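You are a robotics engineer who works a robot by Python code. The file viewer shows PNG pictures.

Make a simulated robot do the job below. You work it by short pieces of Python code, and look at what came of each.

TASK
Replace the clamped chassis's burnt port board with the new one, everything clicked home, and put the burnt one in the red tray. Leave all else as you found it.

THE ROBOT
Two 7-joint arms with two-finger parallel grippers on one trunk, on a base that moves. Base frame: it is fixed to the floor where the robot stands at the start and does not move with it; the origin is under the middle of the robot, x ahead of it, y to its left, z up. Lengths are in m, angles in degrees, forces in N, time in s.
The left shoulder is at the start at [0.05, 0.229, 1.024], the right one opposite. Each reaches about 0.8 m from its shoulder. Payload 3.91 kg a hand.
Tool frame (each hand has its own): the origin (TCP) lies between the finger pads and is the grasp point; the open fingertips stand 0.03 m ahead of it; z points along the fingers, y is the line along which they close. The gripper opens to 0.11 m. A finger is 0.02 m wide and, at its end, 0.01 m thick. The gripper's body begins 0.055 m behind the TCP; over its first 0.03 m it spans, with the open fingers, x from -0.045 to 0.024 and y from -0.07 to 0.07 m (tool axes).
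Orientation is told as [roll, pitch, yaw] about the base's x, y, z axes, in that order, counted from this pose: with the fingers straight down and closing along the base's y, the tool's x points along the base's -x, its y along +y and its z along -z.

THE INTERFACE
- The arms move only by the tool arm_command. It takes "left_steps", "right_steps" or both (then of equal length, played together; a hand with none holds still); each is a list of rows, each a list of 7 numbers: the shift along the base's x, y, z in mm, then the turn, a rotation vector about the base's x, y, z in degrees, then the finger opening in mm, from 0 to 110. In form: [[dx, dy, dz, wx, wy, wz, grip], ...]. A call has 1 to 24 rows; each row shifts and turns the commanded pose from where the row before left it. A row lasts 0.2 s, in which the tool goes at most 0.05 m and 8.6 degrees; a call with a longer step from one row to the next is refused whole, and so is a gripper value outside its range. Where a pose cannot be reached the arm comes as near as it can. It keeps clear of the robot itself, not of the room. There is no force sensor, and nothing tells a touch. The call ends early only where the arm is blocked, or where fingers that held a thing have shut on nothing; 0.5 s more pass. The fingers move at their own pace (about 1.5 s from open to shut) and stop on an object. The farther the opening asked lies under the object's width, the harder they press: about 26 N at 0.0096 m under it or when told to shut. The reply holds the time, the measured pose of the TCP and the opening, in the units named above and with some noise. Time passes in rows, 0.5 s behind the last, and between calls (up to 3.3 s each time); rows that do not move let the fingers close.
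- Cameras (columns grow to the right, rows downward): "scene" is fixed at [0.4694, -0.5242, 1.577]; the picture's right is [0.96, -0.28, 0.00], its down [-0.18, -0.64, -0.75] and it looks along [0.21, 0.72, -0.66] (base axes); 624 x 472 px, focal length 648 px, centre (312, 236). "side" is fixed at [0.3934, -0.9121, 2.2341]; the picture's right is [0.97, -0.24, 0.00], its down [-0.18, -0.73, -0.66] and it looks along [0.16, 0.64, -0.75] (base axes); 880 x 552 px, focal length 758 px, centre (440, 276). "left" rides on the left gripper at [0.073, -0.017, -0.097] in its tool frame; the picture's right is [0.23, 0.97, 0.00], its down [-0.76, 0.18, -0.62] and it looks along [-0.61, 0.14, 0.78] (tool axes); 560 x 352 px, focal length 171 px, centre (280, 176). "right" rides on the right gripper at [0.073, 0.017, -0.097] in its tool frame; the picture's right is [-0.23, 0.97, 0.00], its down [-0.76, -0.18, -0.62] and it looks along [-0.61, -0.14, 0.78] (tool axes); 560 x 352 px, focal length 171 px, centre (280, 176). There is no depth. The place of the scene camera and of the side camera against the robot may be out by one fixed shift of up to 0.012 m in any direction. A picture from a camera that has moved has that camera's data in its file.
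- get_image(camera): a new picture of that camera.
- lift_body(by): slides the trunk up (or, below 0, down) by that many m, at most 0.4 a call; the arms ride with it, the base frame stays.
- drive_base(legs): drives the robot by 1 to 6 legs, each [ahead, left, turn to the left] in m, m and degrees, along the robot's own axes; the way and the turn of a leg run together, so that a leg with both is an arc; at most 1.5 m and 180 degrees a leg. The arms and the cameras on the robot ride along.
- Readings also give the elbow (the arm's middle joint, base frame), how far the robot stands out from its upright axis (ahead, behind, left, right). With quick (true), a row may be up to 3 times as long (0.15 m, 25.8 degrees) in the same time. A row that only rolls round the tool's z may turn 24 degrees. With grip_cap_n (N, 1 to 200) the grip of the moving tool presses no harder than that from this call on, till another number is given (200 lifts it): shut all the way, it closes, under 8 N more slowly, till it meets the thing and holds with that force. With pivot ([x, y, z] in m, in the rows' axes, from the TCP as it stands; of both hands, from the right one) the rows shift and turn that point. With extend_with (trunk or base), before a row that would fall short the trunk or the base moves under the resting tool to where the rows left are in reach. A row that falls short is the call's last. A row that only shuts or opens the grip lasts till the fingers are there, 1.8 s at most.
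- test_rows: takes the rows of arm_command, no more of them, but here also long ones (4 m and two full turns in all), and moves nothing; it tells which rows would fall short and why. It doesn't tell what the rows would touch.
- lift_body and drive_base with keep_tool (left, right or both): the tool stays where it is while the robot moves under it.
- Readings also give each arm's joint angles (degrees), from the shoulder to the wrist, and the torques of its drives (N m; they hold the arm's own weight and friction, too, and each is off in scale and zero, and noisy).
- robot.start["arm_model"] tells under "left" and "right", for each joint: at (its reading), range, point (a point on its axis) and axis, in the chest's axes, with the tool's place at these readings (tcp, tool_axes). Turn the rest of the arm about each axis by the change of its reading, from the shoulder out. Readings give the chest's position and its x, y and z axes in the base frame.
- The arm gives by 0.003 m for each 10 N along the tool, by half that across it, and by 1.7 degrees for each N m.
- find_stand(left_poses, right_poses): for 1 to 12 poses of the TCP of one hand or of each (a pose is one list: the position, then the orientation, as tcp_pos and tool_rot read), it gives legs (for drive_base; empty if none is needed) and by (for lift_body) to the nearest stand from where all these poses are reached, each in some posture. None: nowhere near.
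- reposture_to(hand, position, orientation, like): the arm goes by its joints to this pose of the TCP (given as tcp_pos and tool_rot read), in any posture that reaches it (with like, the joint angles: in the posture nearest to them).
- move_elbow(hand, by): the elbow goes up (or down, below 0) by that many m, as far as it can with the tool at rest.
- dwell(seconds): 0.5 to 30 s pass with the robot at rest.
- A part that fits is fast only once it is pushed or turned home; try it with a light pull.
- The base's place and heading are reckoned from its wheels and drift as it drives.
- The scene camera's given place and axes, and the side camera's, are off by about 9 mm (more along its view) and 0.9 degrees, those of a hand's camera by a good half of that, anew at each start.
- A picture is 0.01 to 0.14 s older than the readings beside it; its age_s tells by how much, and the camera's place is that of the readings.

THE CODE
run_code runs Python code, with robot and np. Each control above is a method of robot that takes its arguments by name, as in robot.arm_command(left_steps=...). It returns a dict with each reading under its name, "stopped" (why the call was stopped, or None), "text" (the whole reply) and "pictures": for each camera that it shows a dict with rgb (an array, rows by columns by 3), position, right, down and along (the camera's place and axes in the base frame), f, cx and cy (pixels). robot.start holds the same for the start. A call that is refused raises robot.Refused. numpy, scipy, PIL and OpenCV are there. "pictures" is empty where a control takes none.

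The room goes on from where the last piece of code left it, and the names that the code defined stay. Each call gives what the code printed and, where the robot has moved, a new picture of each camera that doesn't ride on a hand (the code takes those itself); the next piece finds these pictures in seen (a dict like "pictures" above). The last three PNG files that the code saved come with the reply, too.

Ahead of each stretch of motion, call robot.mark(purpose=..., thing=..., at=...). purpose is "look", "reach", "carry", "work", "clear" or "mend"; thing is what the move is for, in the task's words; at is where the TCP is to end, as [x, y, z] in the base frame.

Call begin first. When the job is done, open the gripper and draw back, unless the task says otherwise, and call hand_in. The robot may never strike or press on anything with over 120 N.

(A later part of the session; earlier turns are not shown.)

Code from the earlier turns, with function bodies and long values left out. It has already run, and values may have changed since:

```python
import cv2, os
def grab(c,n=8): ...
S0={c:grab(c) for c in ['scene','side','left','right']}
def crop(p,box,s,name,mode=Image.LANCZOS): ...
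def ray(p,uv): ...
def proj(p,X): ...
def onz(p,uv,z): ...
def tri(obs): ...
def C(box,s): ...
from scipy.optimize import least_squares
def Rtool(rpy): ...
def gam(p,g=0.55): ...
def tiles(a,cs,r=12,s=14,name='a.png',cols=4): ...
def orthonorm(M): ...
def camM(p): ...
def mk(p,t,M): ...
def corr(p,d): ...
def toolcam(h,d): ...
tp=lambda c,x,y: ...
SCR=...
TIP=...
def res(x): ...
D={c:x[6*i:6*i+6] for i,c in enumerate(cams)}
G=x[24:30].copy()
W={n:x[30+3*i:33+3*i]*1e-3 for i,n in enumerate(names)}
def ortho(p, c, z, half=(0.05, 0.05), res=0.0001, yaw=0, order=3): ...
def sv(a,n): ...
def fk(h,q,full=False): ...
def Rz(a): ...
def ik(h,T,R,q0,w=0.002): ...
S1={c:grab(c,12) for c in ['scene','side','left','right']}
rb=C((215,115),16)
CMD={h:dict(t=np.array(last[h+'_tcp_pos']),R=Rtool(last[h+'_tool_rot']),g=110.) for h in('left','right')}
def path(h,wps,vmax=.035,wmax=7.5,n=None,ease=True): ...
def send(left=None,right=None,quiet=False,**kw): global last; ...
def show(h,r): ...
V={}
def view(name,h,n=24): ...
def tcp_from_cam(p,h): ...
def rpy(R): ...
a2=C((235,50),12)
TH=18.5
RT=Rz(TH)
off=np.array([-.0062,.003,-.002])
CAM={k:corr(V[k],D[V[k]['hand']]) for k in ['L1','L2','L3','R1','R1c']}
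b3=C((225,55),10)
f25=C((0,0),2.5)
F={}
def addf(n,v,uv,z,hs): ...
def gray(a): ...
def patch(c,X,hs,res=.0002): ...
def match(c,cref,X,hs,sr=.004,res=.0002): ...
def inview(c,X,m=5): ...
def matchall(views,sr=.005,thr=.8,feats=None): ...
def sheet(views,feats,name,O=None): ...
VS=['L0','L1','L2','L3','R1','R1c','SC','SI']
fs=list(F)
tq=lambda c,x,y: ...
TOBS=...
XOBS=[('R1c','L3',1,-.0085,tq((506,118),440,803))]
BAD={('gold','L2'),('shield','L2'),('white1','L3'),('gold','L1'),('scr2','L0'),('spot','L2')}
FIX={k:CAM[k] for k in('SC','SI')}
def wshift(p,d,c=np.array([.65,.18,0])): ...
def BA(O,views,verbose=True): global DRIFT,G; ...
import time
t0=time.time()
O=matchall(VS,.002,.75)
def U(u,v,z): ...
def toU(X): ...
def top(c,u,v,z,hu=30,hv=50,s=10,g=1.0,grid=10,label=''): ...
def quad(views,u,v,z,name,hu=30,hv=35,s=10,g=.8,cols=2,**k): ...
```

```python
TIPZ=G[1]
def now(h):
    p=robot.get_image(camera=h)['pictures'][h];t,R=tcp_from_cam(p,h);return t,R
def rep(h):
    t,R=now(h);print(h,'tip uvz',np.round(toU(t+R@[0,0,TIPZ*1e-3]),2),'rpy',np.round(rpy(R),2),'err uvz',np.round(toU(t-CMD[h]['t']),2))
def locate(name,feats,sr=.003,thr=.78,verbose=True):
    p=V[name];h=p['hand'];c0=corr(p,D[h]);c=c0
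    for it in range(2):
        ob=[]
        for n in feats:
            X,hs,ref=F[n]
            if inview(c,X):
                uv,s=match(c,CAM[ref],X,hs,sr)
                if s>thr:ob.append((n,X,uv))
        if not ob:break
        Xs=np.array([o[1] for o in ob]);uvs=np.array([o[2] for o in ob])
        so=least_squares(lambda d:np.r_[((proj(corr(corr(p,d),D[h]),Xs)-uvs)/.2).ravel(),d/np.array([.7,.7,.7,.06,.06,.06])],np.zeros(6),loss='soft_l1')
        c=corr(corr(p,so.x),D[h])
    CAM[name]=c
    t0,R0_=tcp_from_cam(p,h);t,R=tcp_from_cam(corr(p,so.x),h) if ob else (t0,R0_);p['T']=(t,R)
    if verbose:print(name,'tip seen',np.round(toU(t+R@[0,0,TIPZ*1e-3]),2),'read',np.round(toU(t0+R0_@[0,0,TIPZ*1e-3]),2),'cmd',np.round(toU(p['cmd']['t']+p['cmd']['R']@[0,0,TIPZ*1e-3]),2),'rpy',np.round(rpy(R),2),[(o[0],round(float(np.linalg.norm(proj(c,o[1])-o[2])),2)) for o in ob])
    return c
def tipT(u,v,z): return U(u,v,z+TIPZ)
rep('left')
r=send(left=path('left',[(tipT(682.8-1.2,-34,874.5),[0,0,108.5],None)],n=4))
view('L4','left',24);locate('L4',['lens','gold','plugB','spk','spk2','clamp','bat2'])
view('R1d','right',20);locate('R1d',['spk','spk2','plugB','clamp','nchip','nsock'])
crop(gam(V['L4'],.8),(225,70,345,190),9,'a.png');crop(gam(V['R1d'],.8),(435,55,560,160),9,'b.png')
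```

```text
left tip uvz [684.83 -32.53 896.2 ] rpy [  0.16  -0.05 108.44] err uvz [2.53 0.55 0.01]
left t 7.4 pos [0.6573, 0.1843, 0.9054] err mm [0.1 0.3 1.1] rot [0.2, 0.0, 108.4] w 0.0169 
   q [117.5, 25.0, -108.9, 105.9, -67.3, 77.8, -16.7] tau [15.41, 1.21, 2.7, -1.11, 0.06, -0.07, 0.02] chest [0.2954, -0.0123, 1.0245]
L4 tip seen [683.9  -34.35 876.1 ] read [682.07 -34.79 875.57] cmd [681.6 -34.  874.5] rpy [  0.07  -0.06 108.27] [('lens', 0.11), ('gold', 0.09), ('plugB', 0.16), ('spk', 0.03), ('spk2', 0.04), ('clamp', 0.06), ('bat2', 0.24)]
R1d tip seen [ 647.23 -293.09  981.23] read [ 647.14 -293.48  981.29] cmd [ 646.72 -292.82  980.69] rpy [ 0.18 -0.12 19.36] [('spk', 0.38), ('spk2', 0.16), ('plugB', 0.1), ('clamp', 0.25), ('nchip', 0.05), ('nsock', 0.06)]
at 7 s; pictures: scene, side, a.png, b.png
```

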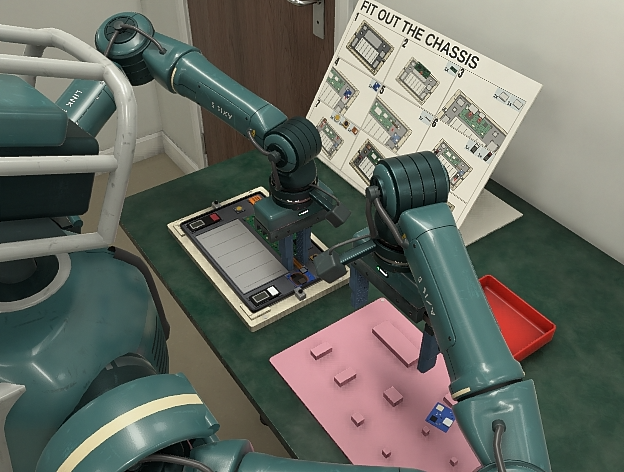

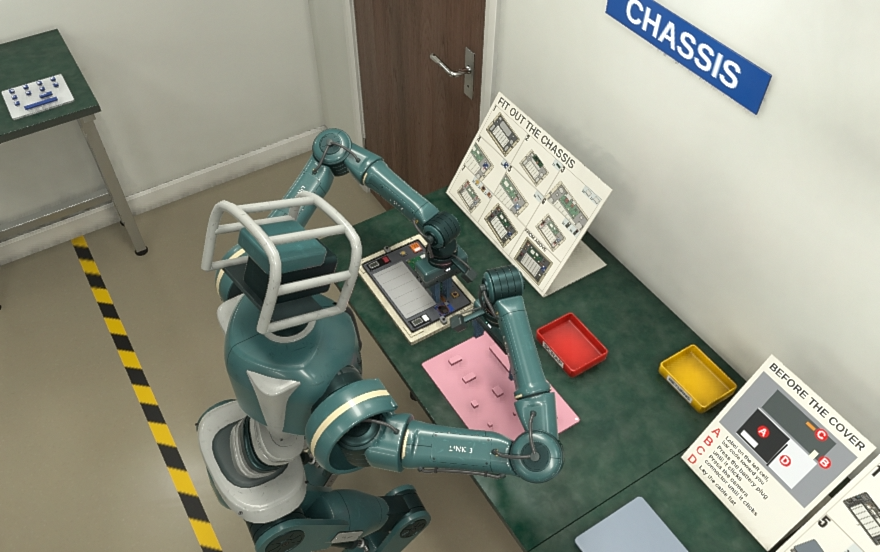

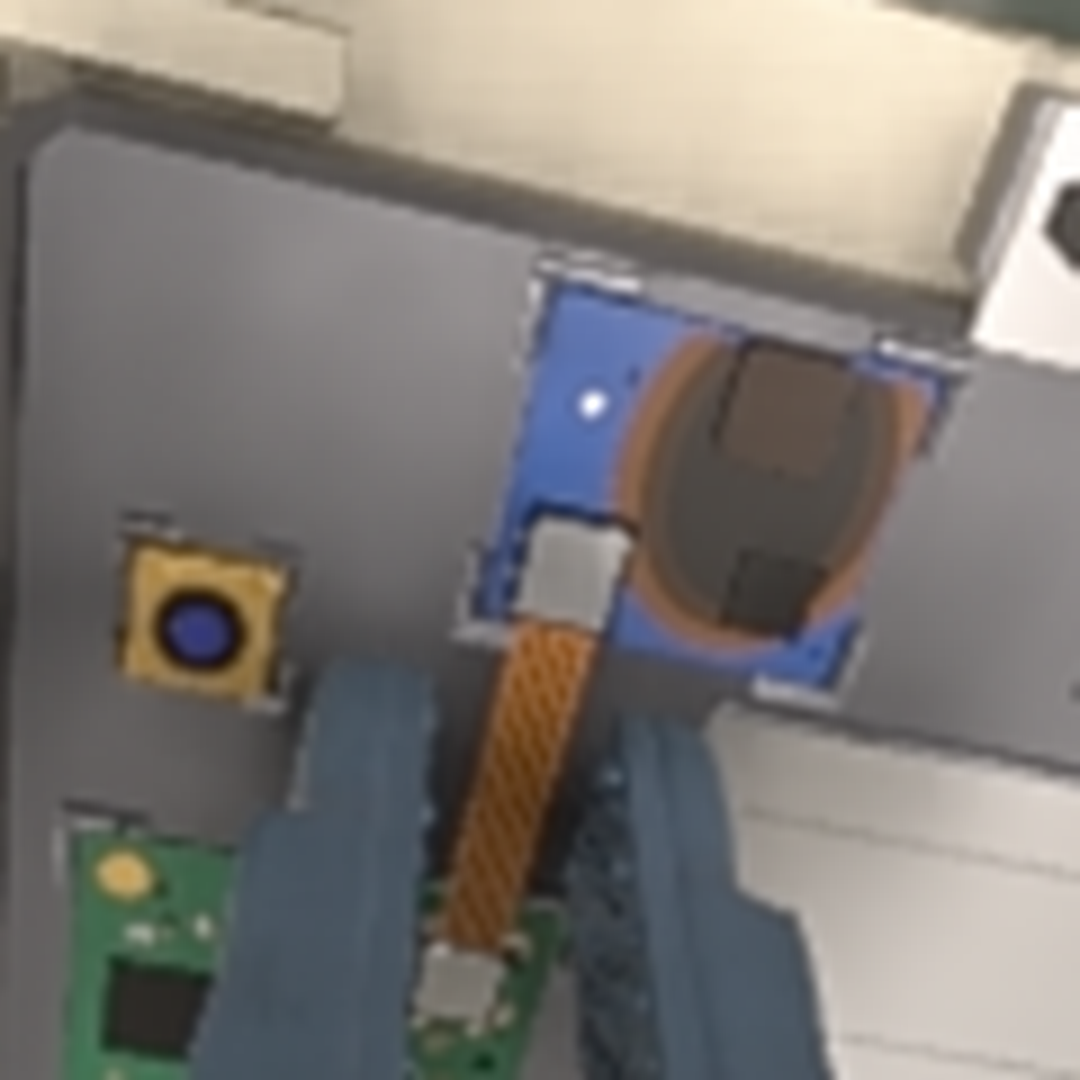

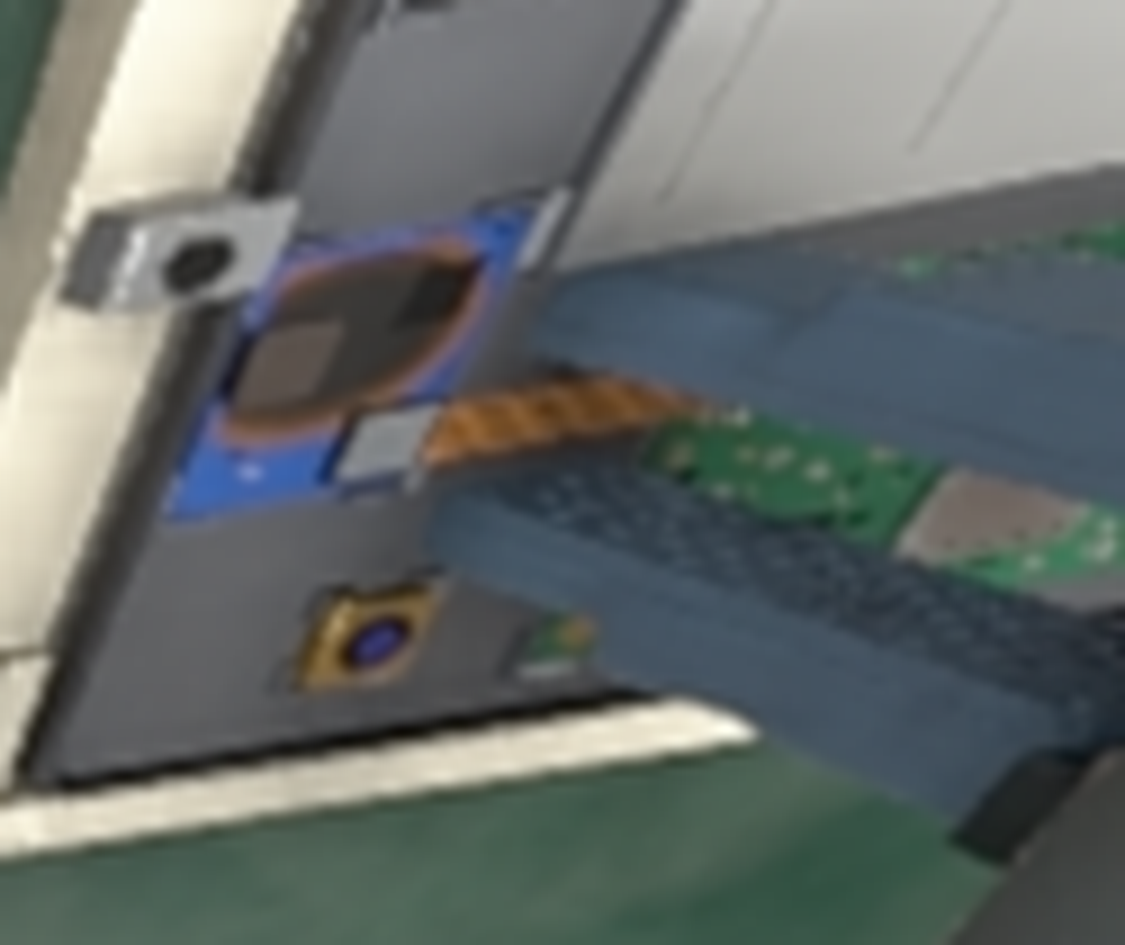

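```python
LF=['lens','gold','plugB','spk','spk2','clamp','bat2']
view('L4b','left',24);locate('L4b',LF);print(V['L4b']['age_s'],V['L4']['age_s'])
for k in['L2','L3']:
    V['tmp']=V[k];locate('tmp',LF)
view('R1d','right',20);locate('R1d',['spk','spk2','plugB','clamp','nchip','nsock'])
def overlay(c,box,s,name,lines=(),g=.8,col=(0,255,0)):
    im=np.array(crop(gam(c,g),box,s,None))
    for L in lines:
        uv=(proj(c,np.array(L))-box[:2])*s
        cv2.polylines(im,[np.round(uv*16).astype(np.int32)],False,col,1,cv2.LINE_AA,4)
    if name:sv(im,name)
    return im
def pads(T,w):
    t,R=T;return [[t+R@np.array([x,y,z])*1e-3 for x,z in[(9.3,10),(9.3,TIPZ),(-9.3,TIPZ),(-9.3,10)]] for y in(-w/2,w/2)]
overlay(CAM['L4b'],(250,120,320,190),14,'a.png',pads(V['L4b']['T'],16.9));overlay(CAM['R1d'],(465,75,535,135),16,'b.png',pads(V['L4b']['T'],16.9));
```

```text
L4b tip seen [683.9  -34.35 876.1 ] read [682.07 -34.79 875.57] cmd [681.6 -34.  874.5] rpy [  0.07  -0.06 108.27] [('lens', 0.11), ('gold', 0.09), ('plugB', 0.16), ('spk', 0.03), ('spk2', 0.04), ('clamp', 0.06), ('bat2', 0.24)]
0.082 0.082
tmp tip seen [692.9  -25.07 931.18] read [692.62 -24.81 931.15] cmd [692.51 -22.92 932.19] rpy [ 0.16  0.07 68.03] [('lens', 0.08), ('gold', 0.97), ('plugB', 0.08), ('spk', 0.26), ('spk2', 0.18), ('clamp', 0.16), ('bat2', 0.23)]
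tmp tip seen [684.72 -33.36 896.02] read [684.83 -32.53 896.2 ] cmd [682.39 -33.1  896.19] rpy [  0.16  -0.04 108.45] [('lens', 0.03), ('gold', 0.01), ('plugB', 0.03), ('spk', 0.02), ('spk2', 0.04), ('clamp', 0.01), ('bat2', 0.07)]
R1d tip seen [ 647.23 -293.09  981.23] read [ 647.14 -293.48  981.29] cmd [ 646.72 -292.82  980.69] rpy [ 0.18 -0.12 19.36] [('spk', 0.38), ('spk2', 0.16), ('plugB', 0.1), ('clamp', 0.25), ('nchip', 0.05), ('nsock', 0.07)]
at 7 s; pictures: a.png, b.png
```

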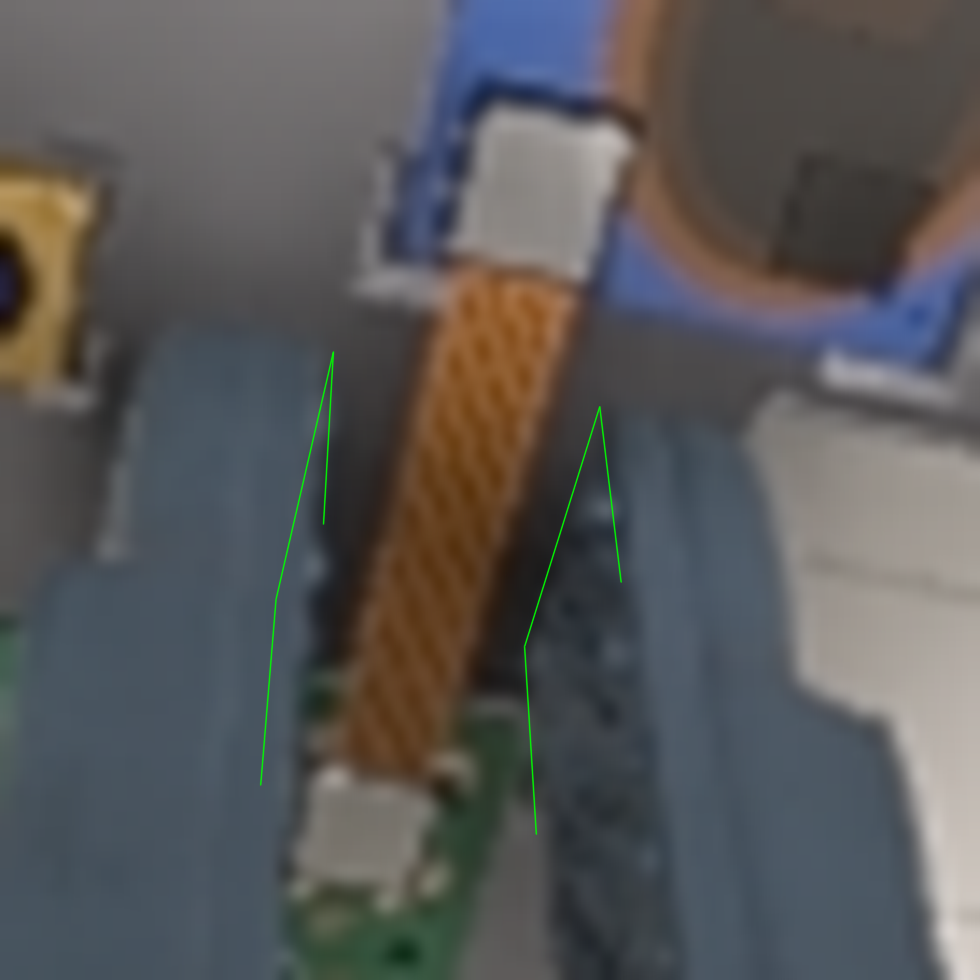

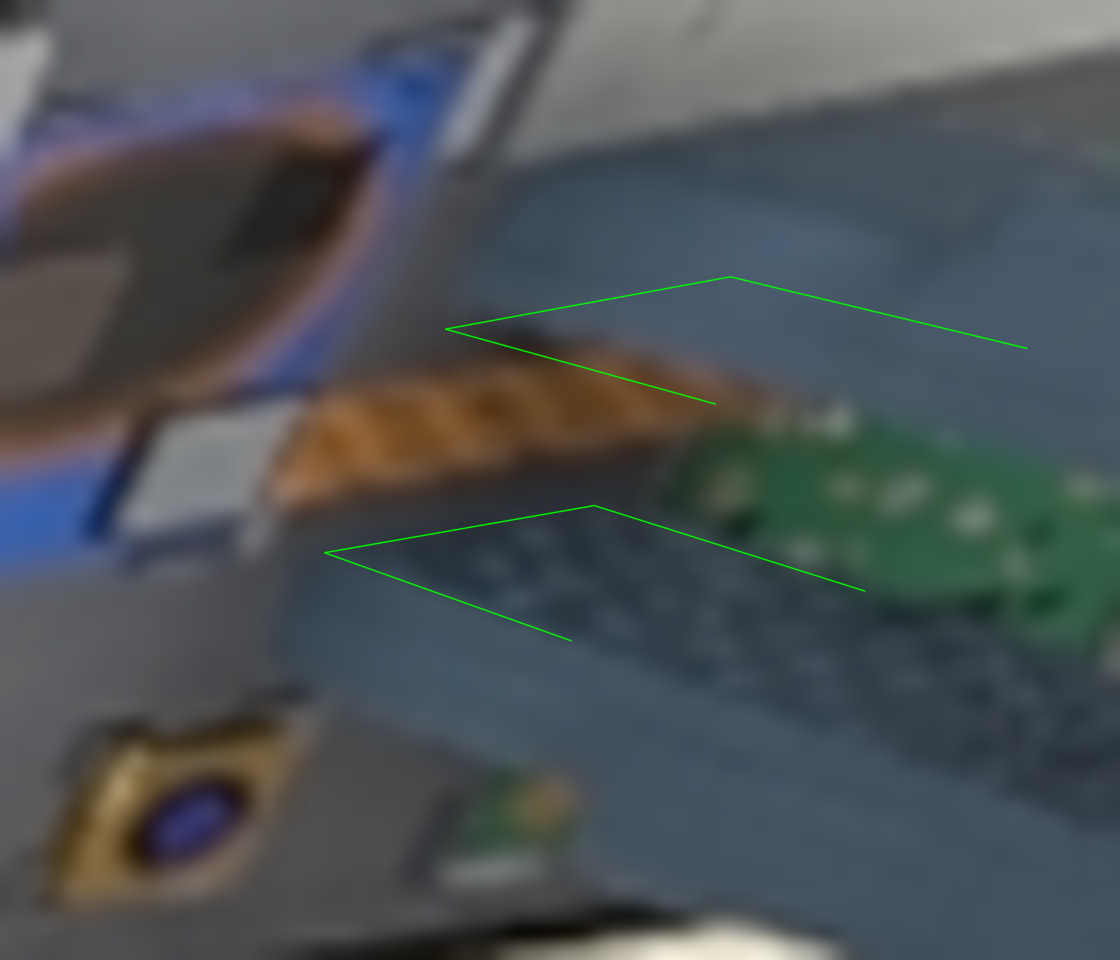

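```python
GAP=1.0
def BA(O,views,verbose=True):
    global G,GAP,TIPZ
    O=[o for o in O if (o[0],o[1]) not in BAD and o[1] in views]
    fs=[n for n in F if sum(o[0]==n for o in O)>=2];O=[o for o in O if o[0] in fs]
    byv={v:(np.array([fs.index(o[0]) for o in O if o[1]==v],int),np.array([o[2] for o in O if o[1]==v]).reshape(-1,2)) for v in views}
    nv=len(views)
    def unpack(x):
        Dh={'left':x[0:6],'right':x[6:12]};g=x[12:19]*1e-3;dr=x[19:22];dv=x[22:22+6*nv].reshape(-1,6);X=x[22+6*nv:].reshape(-1,3)*1e-3
        Cs={}
        for v,d in zip(views,dv):
            if v in FIX:Cs[v]=corr(FIX[v],d)
            else:
                c=corr(corr(V[v],d),Dh[V[v]['hand']]);Cs[v]=wshift(c,dr) if v=='L0' else c
        return Dh,g,dr,dv,X,Cs
    def f(x):
        Dh,g,dr,dv,X,Cs=unpack(x);r=[]
        for h in Dh:r.append(Dh[h]/np.array([4,4,6,.5,.5,.5]))
        r.append(dr/np.array([10,10,1]))
        for v,d in zip(views,dv):
            r.append(d/(np.array([6,6,6,.4,.4,.4]) if v in FIX else np.array([.6,.6,.4,.06,.06,.06])))
            i,uv=byv[v];r.append(((proj(Cs[v],X[i])-uv)/.2).ravel())
        tc={h:toolcam(h,Dh[h]) for h in Dh}
        for h,sx,y,uv in TOBS:r.append((proj(tc[h],np.array([sx*g[0],y+np.sign(y)*g[6],g[1]]))-uv)/.35)
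        for h in Dh:r.append(((proj(tc[h],np.array([[g[2],y,g[5]] for y in(-g[3],-g[4],g[4],g[3])]))-np.array(SCR[h]))/.25).ravel())
        for v,vh,sx,y,uv in XOBS:
            t,R=tcp_from_cam(corr(V[vh],dv[views.index(vh)]),V[vh]['hand']);r.append((proj(Cs[v],t+R@[sx*g[0],y+np.sign(y)*g[6],g[1]])-uv)/.5)
        r.append([(g[1]-.03)/.001])
        z=lambda n:X[fs.index(n),2]
        for grp in [['bat1','bat2','bat3','bat4'],['spk','red'],['spk2','spk3'],['white1','white2']]:
            r.append([(z(n)-z(grp[0]))/.0003 for n in grp[1:]])
        return np.concatenate(r)
    x0=np.r_[D['left'],D['right'],G,GAP,-6,3,0,np.zeros(6*nv),np.array([F[n][0] for n in fs]).ravel()*1e3]
    so=least_squares(f,x0,loss='soft_l1',f_scale=1.5,max_nfev=30);Dh,g,dr,dv,X,Cs=unpack(so.x)
    sd=np.sqrt(np.diag(np.linalg.pinv(so.jac.T@so.jac)))
    D.update(Dh);G=g[:6]*1e3;GAP=g[6]*1e3;TIPZ=G[1];CAM.update(Cs)
    for v,d in zip(views,dv):
        if v not in FIX:V[v]['T']=tcp_from_cam(corr(V[v],d),V[v]['hand'])
    for n,Xi in zip(fs,X):F[n][0]=Xi
    if verbose:
        print('cost',so.cost,len(so.fun)-len(x0));print(Dh,sd[:12]);print('G',G,GAP,sd[12:19],'drift',dr)
        for v,d in zip(views,dv):
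            i,uv=byv[v];e=np.linalg.norm(proj(Cs[v],X[i])-uv,axis=1);print(v,np.round(d,2),len(i),np.round(np.median(e),2),[(fs[k],round(ee,1)) for k,ee in zip(i,e) if ee>.6],'' if v in FIX else np.round(toU(V[v]['T'][0]+V[v]['T'][1]@[0,0,g[1]]),2))
        for k,n in enumerate(fs):print(n,'uv',np.round(RT.T@F[n][0]*1000,1),np.round(sd[22+6*nv+3*k:25+6*nv+3*k],2))
VS=['L0','L1','L2','L3','L4b','R1','R1c','R1d','SC','SI']
BAD|={('bat1','L4b'),('bat1','R1d'),('chip','L4b'),('white1','L4b'),('gold','R1d')}
O=matchall(VS,.002,.75);BA(O,VS)
def pads(T,w):
    t,R=T;return [[t+R@np.array([x,y,z])*1e-3 for x,z in[(G[0],10),(G[0],TIPZ),(-G[0],TIPZ),(-G[0],10)]] for y in(-w/2-GAP,w/2+GAP)]
overlay(CAM['L4b'],(250,120,320,190),14,'a.png',pads(V['L4b']['T'],16.9),g=.6);overlay(CAM['R1d'],(465,75,535,135),16,'b.png',pads(V['L4b']['T'],16.9),g=.6);
```

```text
cost 62.877424731807935 223
{'left': array([-1.2223, -1.1699, -9.4024,  0.4005, -0.0957,  0.2351]), 'right': array([-5.4108, -6.1227,  2.0255, -0.4357, -0.2753, -0.9815])} [0.2524 0.6605 0.8974 0.1011 0.0894 0.0593 0.1633 0.6645 0.8774 0.1203 0.0651 0.0533]
G [  9.4237  29.8802  22.6019  46.3771  25.4636 -63.631 ] 0.8906702825477762 [0.0987 0.9667 0.4618 0.3598 0.2055 1.0383 0.1669] drift [-7.2976  1.9119  0.0989]
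L0 [ 0.01 -0.32  0.16  0.02 -0.02 -0.02] 18 0.1 [] [ 556.61    2.61 1065.15]
L1 [ 0.19  0.18  0.24 -0.03  0.02  0.01] 4 0.07 [] [ 800.51   82.53 1065.34]
L2 [ 0.18 -0.07 -0.1   0.02 -0.02  0.01] 15 0.1 [('bat1', np.float64(0.8))] [692.43 -24.88 931.1 ]
L3 [ 1.4  -0.34 -0.13  0.01  0.03 -0.  ] 10 0.09 [('bat1', np.float64(0.7))] [683.48 -33.21 896.01]
L4b [-0.75  0.65 -0.22 -0.02  0.01 -0.01] 9 0.11 [] [682.68 -34.21 876.1 ]
R1 [ 0.11 -0.16 -0.16  0.   -0.01  0.  ] 10 0.06 [] [ 646.62 -293.14  981.  ]
R1c [ 0.04  0.01  0.03  0.   -0.01  0.01] 8 0.11 [] [ 647.35 -293.44  981.08]
R1d [ 0.09  0.02  0.14 -0.   -0.    0.  ] 7 0.07 [] [ 647.27 -293.41  981.14]
SC [ 6.66  2.96 -3.58  0.19 -0.38 -0.08] 18 0.09 [] 
SI [ 2.24  5.31 -3.34  0.19 -0.08 -0.28] 15 0.11 [] 
lens uv [714.3 -45.  878.5] [0.37 0.44 1.18]
chip uv [712.8   4.  876.8] [0.4  0.49 1.19]
gold uv [719.2 -14.5 876.9] [0.39 0.58 1.26]
plugA uv [681.7  -9.5 879.1] [0.39 0.51 1.21]
plugB uv [681.9 -58.1 879.2] [0.37 0.42 1.17]
clamp uv [651.6 -96.3 882.7] [0.36 0.38 1.15]
scr1 uv [722.3 -99.9 871.7] [0.41 0.42 1.63]
spk uv [620.1 -68.2 878.6] [0.36 0.39 1.16]
spk2 uv [598.3 -67.9 878.7] [0.37 0.4  1.16]
bat1 uv [662.2 -44.5 875.6] [0.39 0.5  1.18]
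bat2 uv [581.1 -46.5 875.3] [0.43 0.42 1.18]
bat3 uv [664.9 111.6 875.5] [0.47 0.72 1.21]
bat4 uv [584.1 115.  875.6] [0.5  0.66 1.2 ]
red uv [632.1 133.8 878.6] [0.49 0.7  1.18]
spk3 uv [598.5 135.  878.9] [0.5  0.7  1.19]
stud uv [ 750.3 -168.3  865.4] [0.6  0.46 1.45]
white2 uv [712.2  95.2 877.6] [0.45 0.61 1.25]
yellow uv [675.6 131.2 879.3] [0.56 1.   1.48]
nchip uv [ 671.6 -362.7  866.1] [0.62 0.46 1.38]
nsock uv [ 689.4 -355.9  866.2] [0.65 0.45 1.39]
white1 uv [679.   33.8 877.6] [0.47 0.64 1.25]
at 7 s; pictures: a.png, b.png
```

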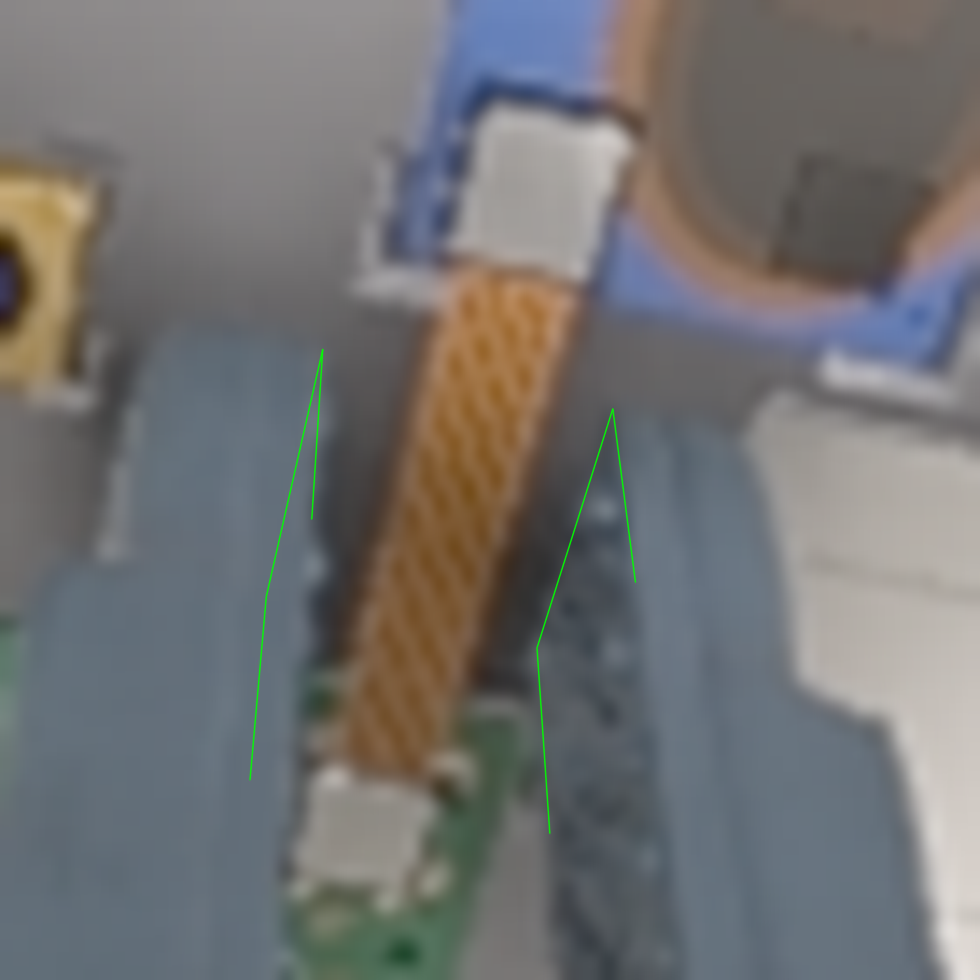

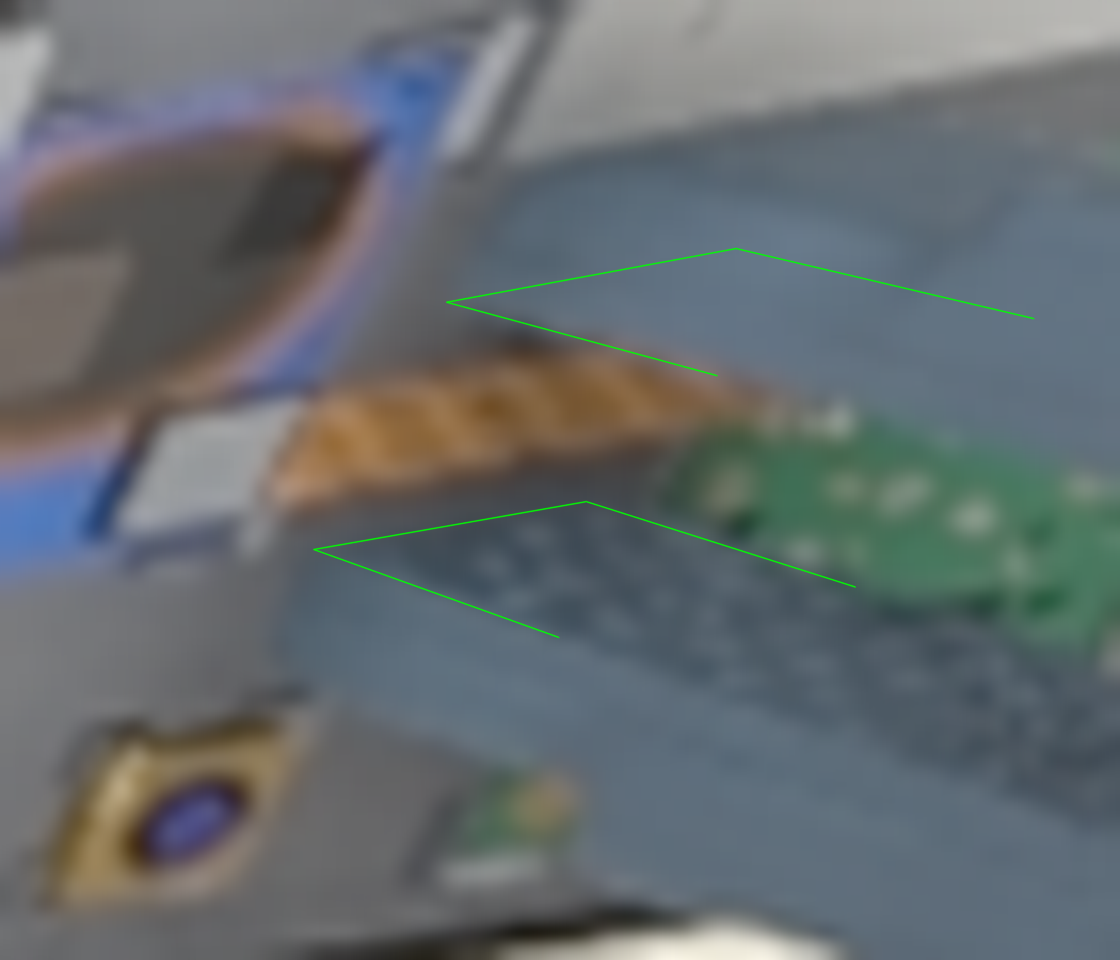

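```python
def rel(h,du=0,dv=0,dz=0,g=None,n=1,dyaw=0):
    d=RT@np.array([du,dv,dz],float)/n
    return [[float(d[0]),float(d[1]),float(d[2]),0,0,dyaw/n,float(CMD[h]['g'] if g is None else g)] for i in range(n)]
r=send(left=rel('left',-.8,0,.7)+rel('left',g=0),grip_cap_n=12)
RF=['spk','spk2','clamp','nchip','nsock']
LF=['lens','gold','spk','spk2','clamp','bat2','scr1']
view('L5','left',24);locate('L5',LF)
view('R1e','right',20);locate('R1e',RF)
crop(gam(V['L5'],.8),(225,70,345,190),9,'a.png');crop(gam(V['R1e'],.8),(435,55,560,160),9,'b.png')
```

```text
left t 8.9 pos [0.6568, 0.1841, 0.9049] err mm [ 0.4  0.3 -0.1] rot [0.1, 0.0, 108.4] w 0.0059 
   q [118.1, 24.8, -109.6, 106.1, -67.0, 77.0, -16.7] tau [16.78, 1.09, 3.32, -1.84, 0.17, 0.1, -0.07] chest [0.2957, -0.0117, 1.0241]
L5 tip seen [681.86 -34.48 875.59] read [681.68 -33.72 874.78] cmd [680.8  -34.   875.13] rpy [ -0.03   0.02 108.31] [('lens', 0.1), ('gold', 0.1), ('spk', 0.1), ('spk2', 0.08), ('clamp', 0.05), ('bat2', 0.17), ('scr1', 0.15)]
R1e tip seen [ 647.25 -293.36  980.99] read [ 647.31 -293.45  980.99] cmd [ 646.72 -292.82  980.62] rpy [ 0.17 -0.09 19.37] [('spk', 0.28), ('spk2', 0.22), ('clamp', 0.03), ('nchip', 0.04), ('nsock', 0.05)]
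at 9 s; pictures: scene, side, a.png, b.png
```

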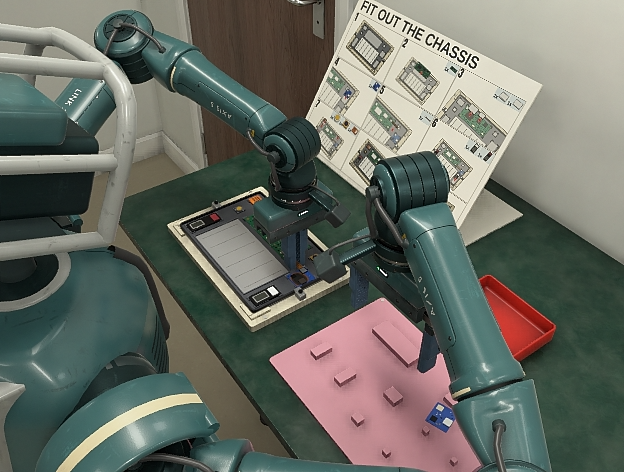

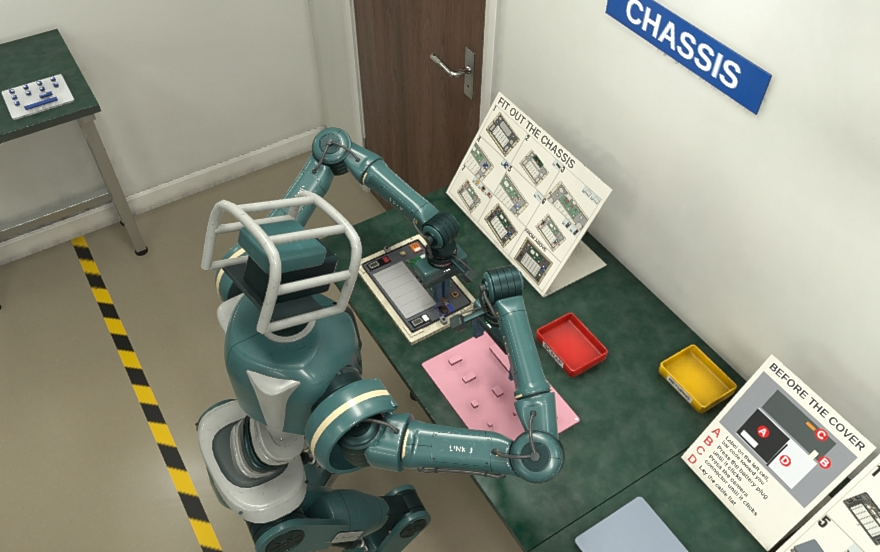

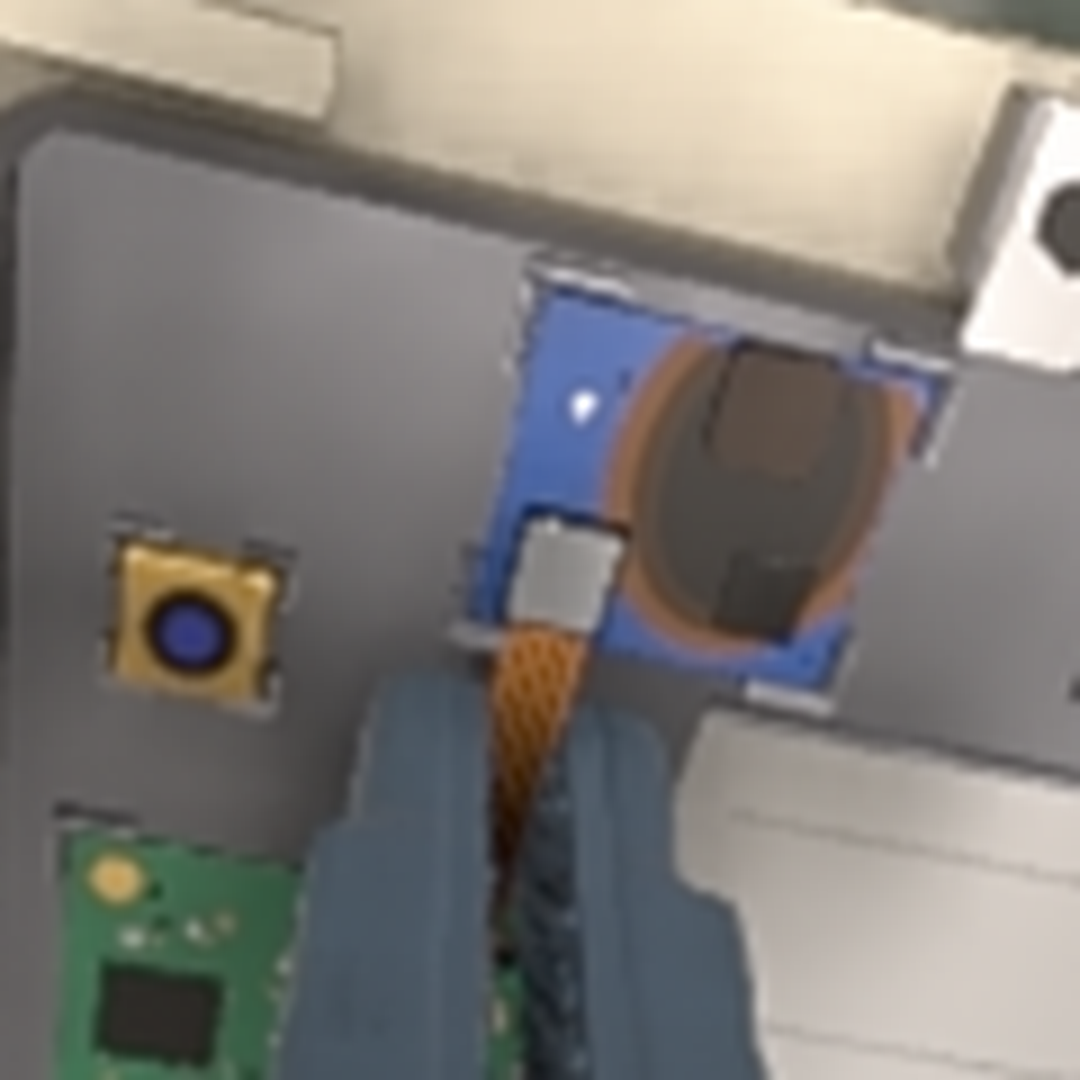

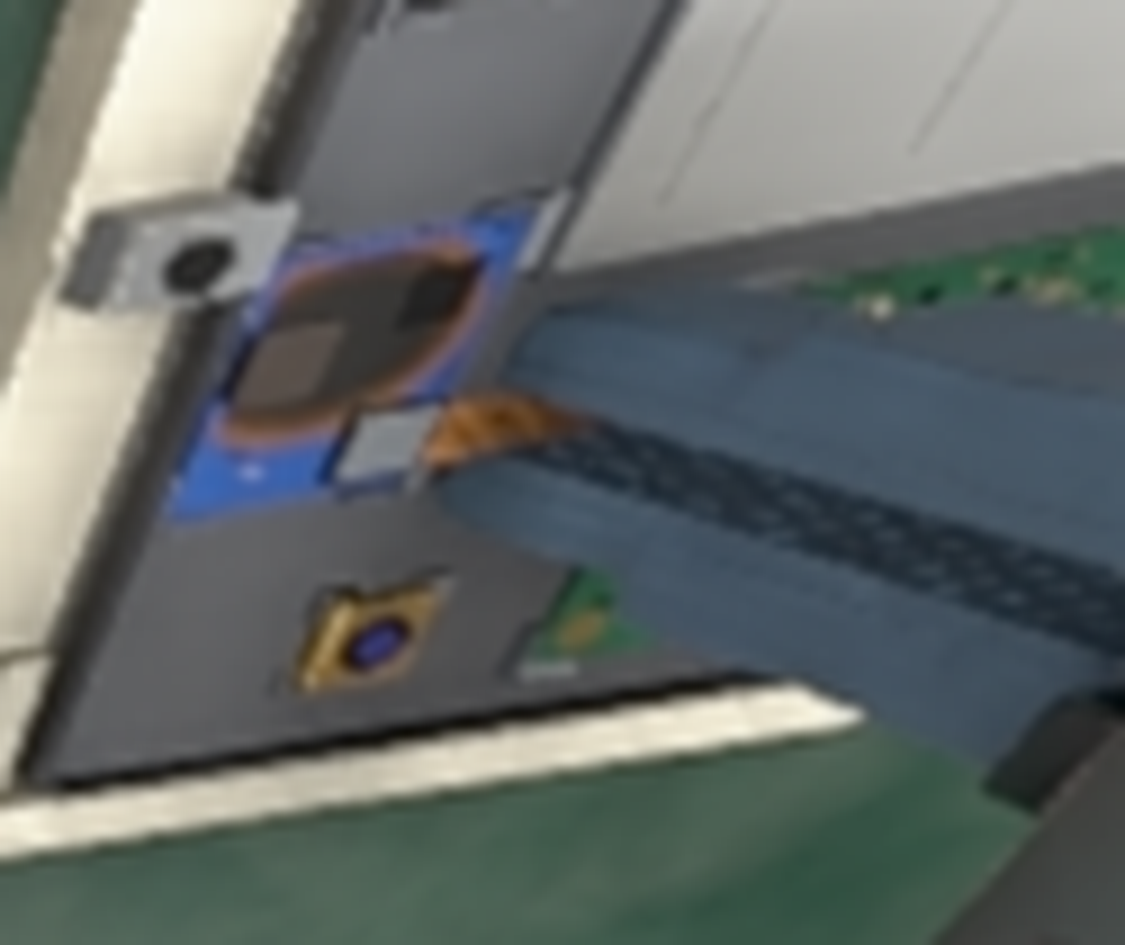

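```python
FLEX_T=V['L5']['T'];FLEX_CMD=dict(CMD['left'])
robot.mark(purpose="work",thing="flex cable on the burnt port board",at=list(map(float,CMD['left']['t']+[0,0,.008])))
r=send(left=rel('left',0,0,8,n=5))
view('L6','left',24);locate('L6',LF)
view('R1f','right',20);locate('R1f',RF)
crop(gam(V['L6'],.8),(225,70,345,190),9,'a.png');crop(gam(V['R1f'],.8),(435,55,560,160),9,'b.png')
```

```text
left t 10.4 pos [0.6591, 0.1818, 0.9136] err mm [ 2.7 -2.   0.6] rot [0.1, 0.0, 108.4] w 0.0059 
   q [118.7, 24.6, -108.9, 105.6, -66.1, 78.0, -17.0] tau [17.33, 1.24, 3.41, -2.07, 0.17, 0.26, -0.08] chest [0.2957, -0.0117, 1.0241]
L6 tip seen [682.15 -35.82 883.32] read [682.54 -36.66 882.52] cmd [680.8  -34.   883.13] rpy [  0.09   0.01 108.23] [('lens', 0.27), ('gold', 0.18), ('spk', 0.06), ('spk2', 0.12), ('clamp', 0.04), ('bat2', 0.06), ('scr1', 0.06)]
R1f tip seen [ 647.24 -293.4   981.13] read [ 647.32 -293.45  981.1 ] cmd [ 646.72 -292.82  980.62] rpy [ 0.17 -0.1  19.36] [('spk', 0.35), ('spk2', 0.18), ('clamp', 0.08), ('nchip', 0.04), ('nsock', 0.04)]
at 10 s; pictures: scene, side, a.png, b.png
```

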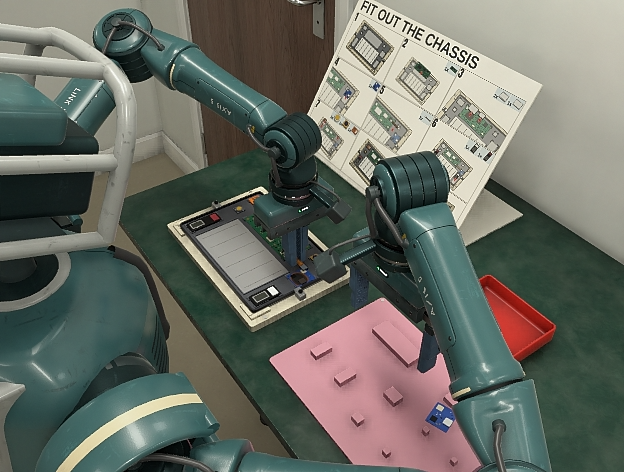

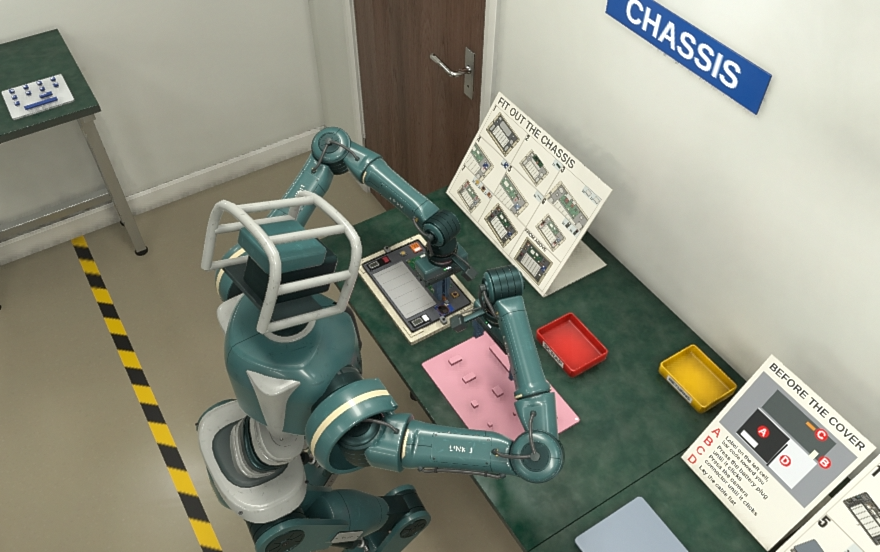

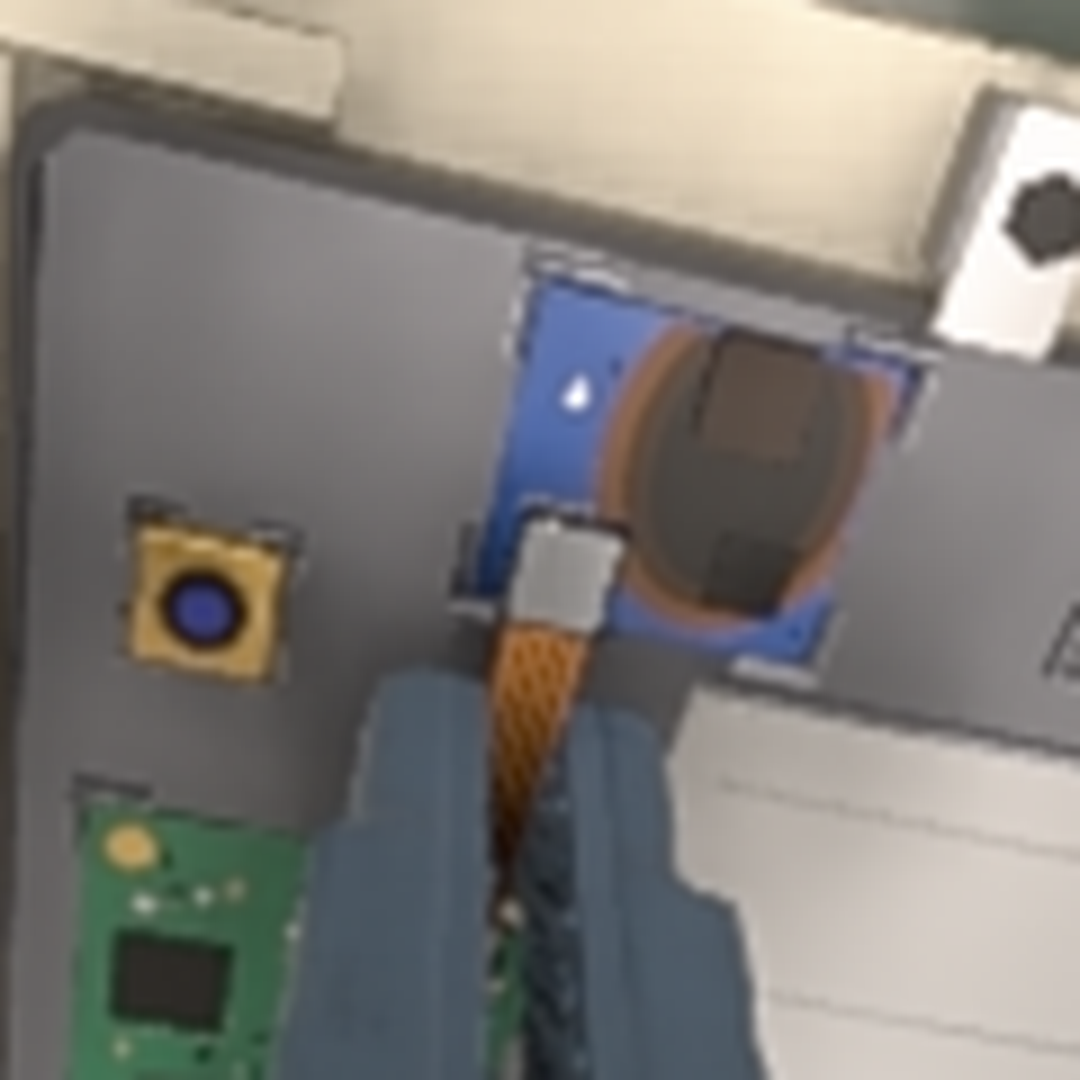

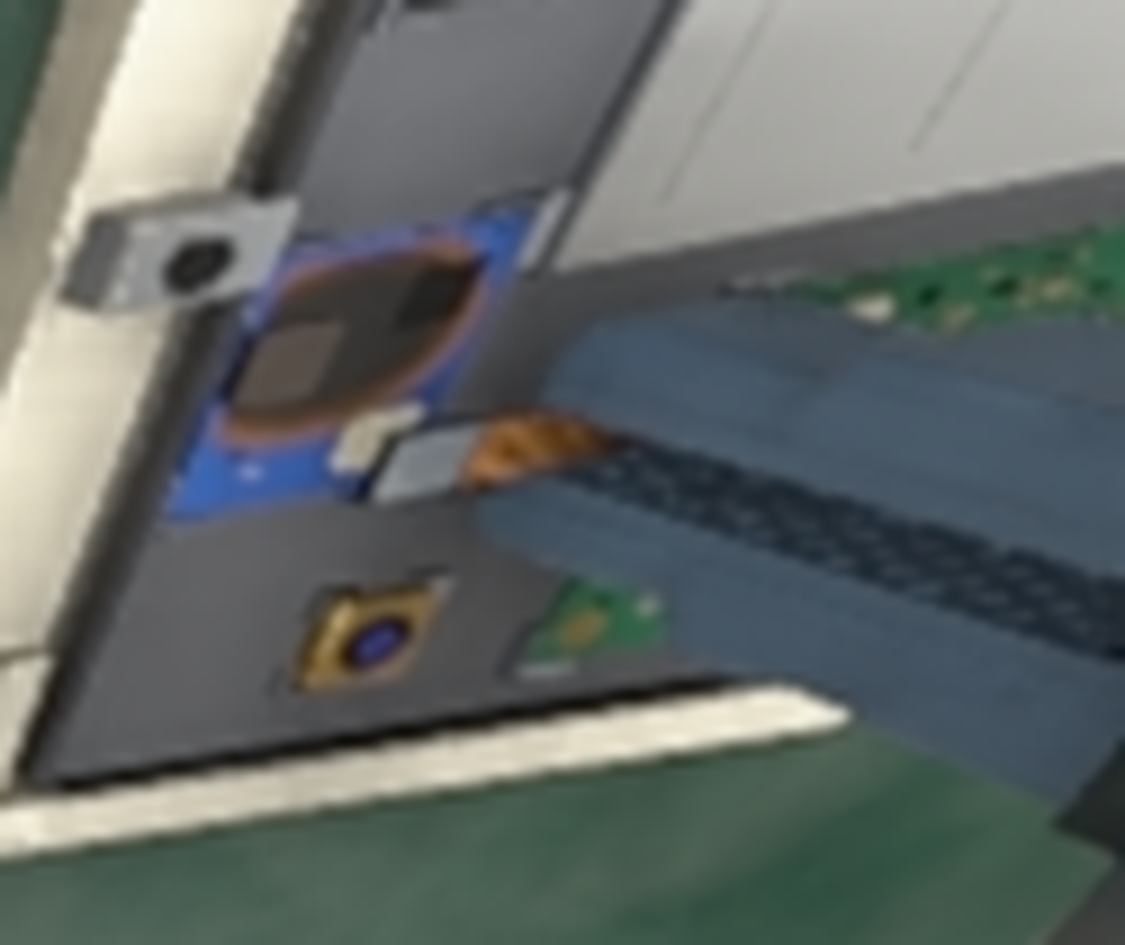

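```python
quad(['L2','L5','R1','SC'],670,-72,876.1,'c.png',hu=25)
rr=path('right',[(tipT(668.3,-72,897),[0,0,-71.5],17)])
lr=path('left',[(tipT(681,-25,905),None,None),(tipT(672,185,925),None,None)],n=10)
lr+= [[0,0,0,0,0,0,0.]]*(len(rr)-len(lr))
t=robot.test_rows(left_steps=lr,right_steps=rr)['text'];print(len(rr),t)
if 'every row' in t:
    robot.mark(purpose="reach",thing="burnt port board",at=list(map(float,tipT(668.3,-72,877))))
    r=send(left=lr,right=rr)
    RF=['lens','gold','spk','spk2','clamp','bat2','chip','white1','shield']
    view('R2','right',40);locate('R2',RF)
    view('L7','left',12)
    crop(gam(V['R2'],.8),(0,0,560,352),2.5,'a.png');crop(gam(V['R2'],.8),(230,60,360,190),9,'b.png')
```

```text
14 every row is in reach
left t 13.5 pos [0.5802, 0.3877, 0.9536] err mm [ 1.6 -1.  -1.3] rot [0.1, 0.0, 108.4] w 0.0059 
   q [127.5, 61.2, -112.8, 112.1, -70.0, 93.5, -43.0] tau [13.6, -1.74, 3.51, -1.12, 0.19, 0.16, -0.03] chest [0.2951, -0.0115, 1.0242]
right t 13.5 pos [0.6574, 0.1437, 0.9273] err mm [ 0.8 -0.1  0.4] rot [0.0, -0.2, -71.7] w 0.0169 
   q [108.6, 11.0, -93.8, 96.0, -71.9, 88.2, -5.0] tau [13.31, 0.77, 6.34, -1.34, -0.11, 0.0, -0.04] chest [0.2951, -0.0115, 1.0242]
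R2 tip seen [669.16 -71.12 897.5 ] read [668.83 -71.41 897.38] cmd [668.3 -72.  897. ] rpy [ -0.02  -0.12 -71.53] [('lens', 0.57), ('gold', 0.1), ('spk', 0.02), ('spk2', 0.06), ('bat2', 0.9), ('chip', 0.14)]
at 14 s; pictures: scene, side, c.png, a.png, b.png
```

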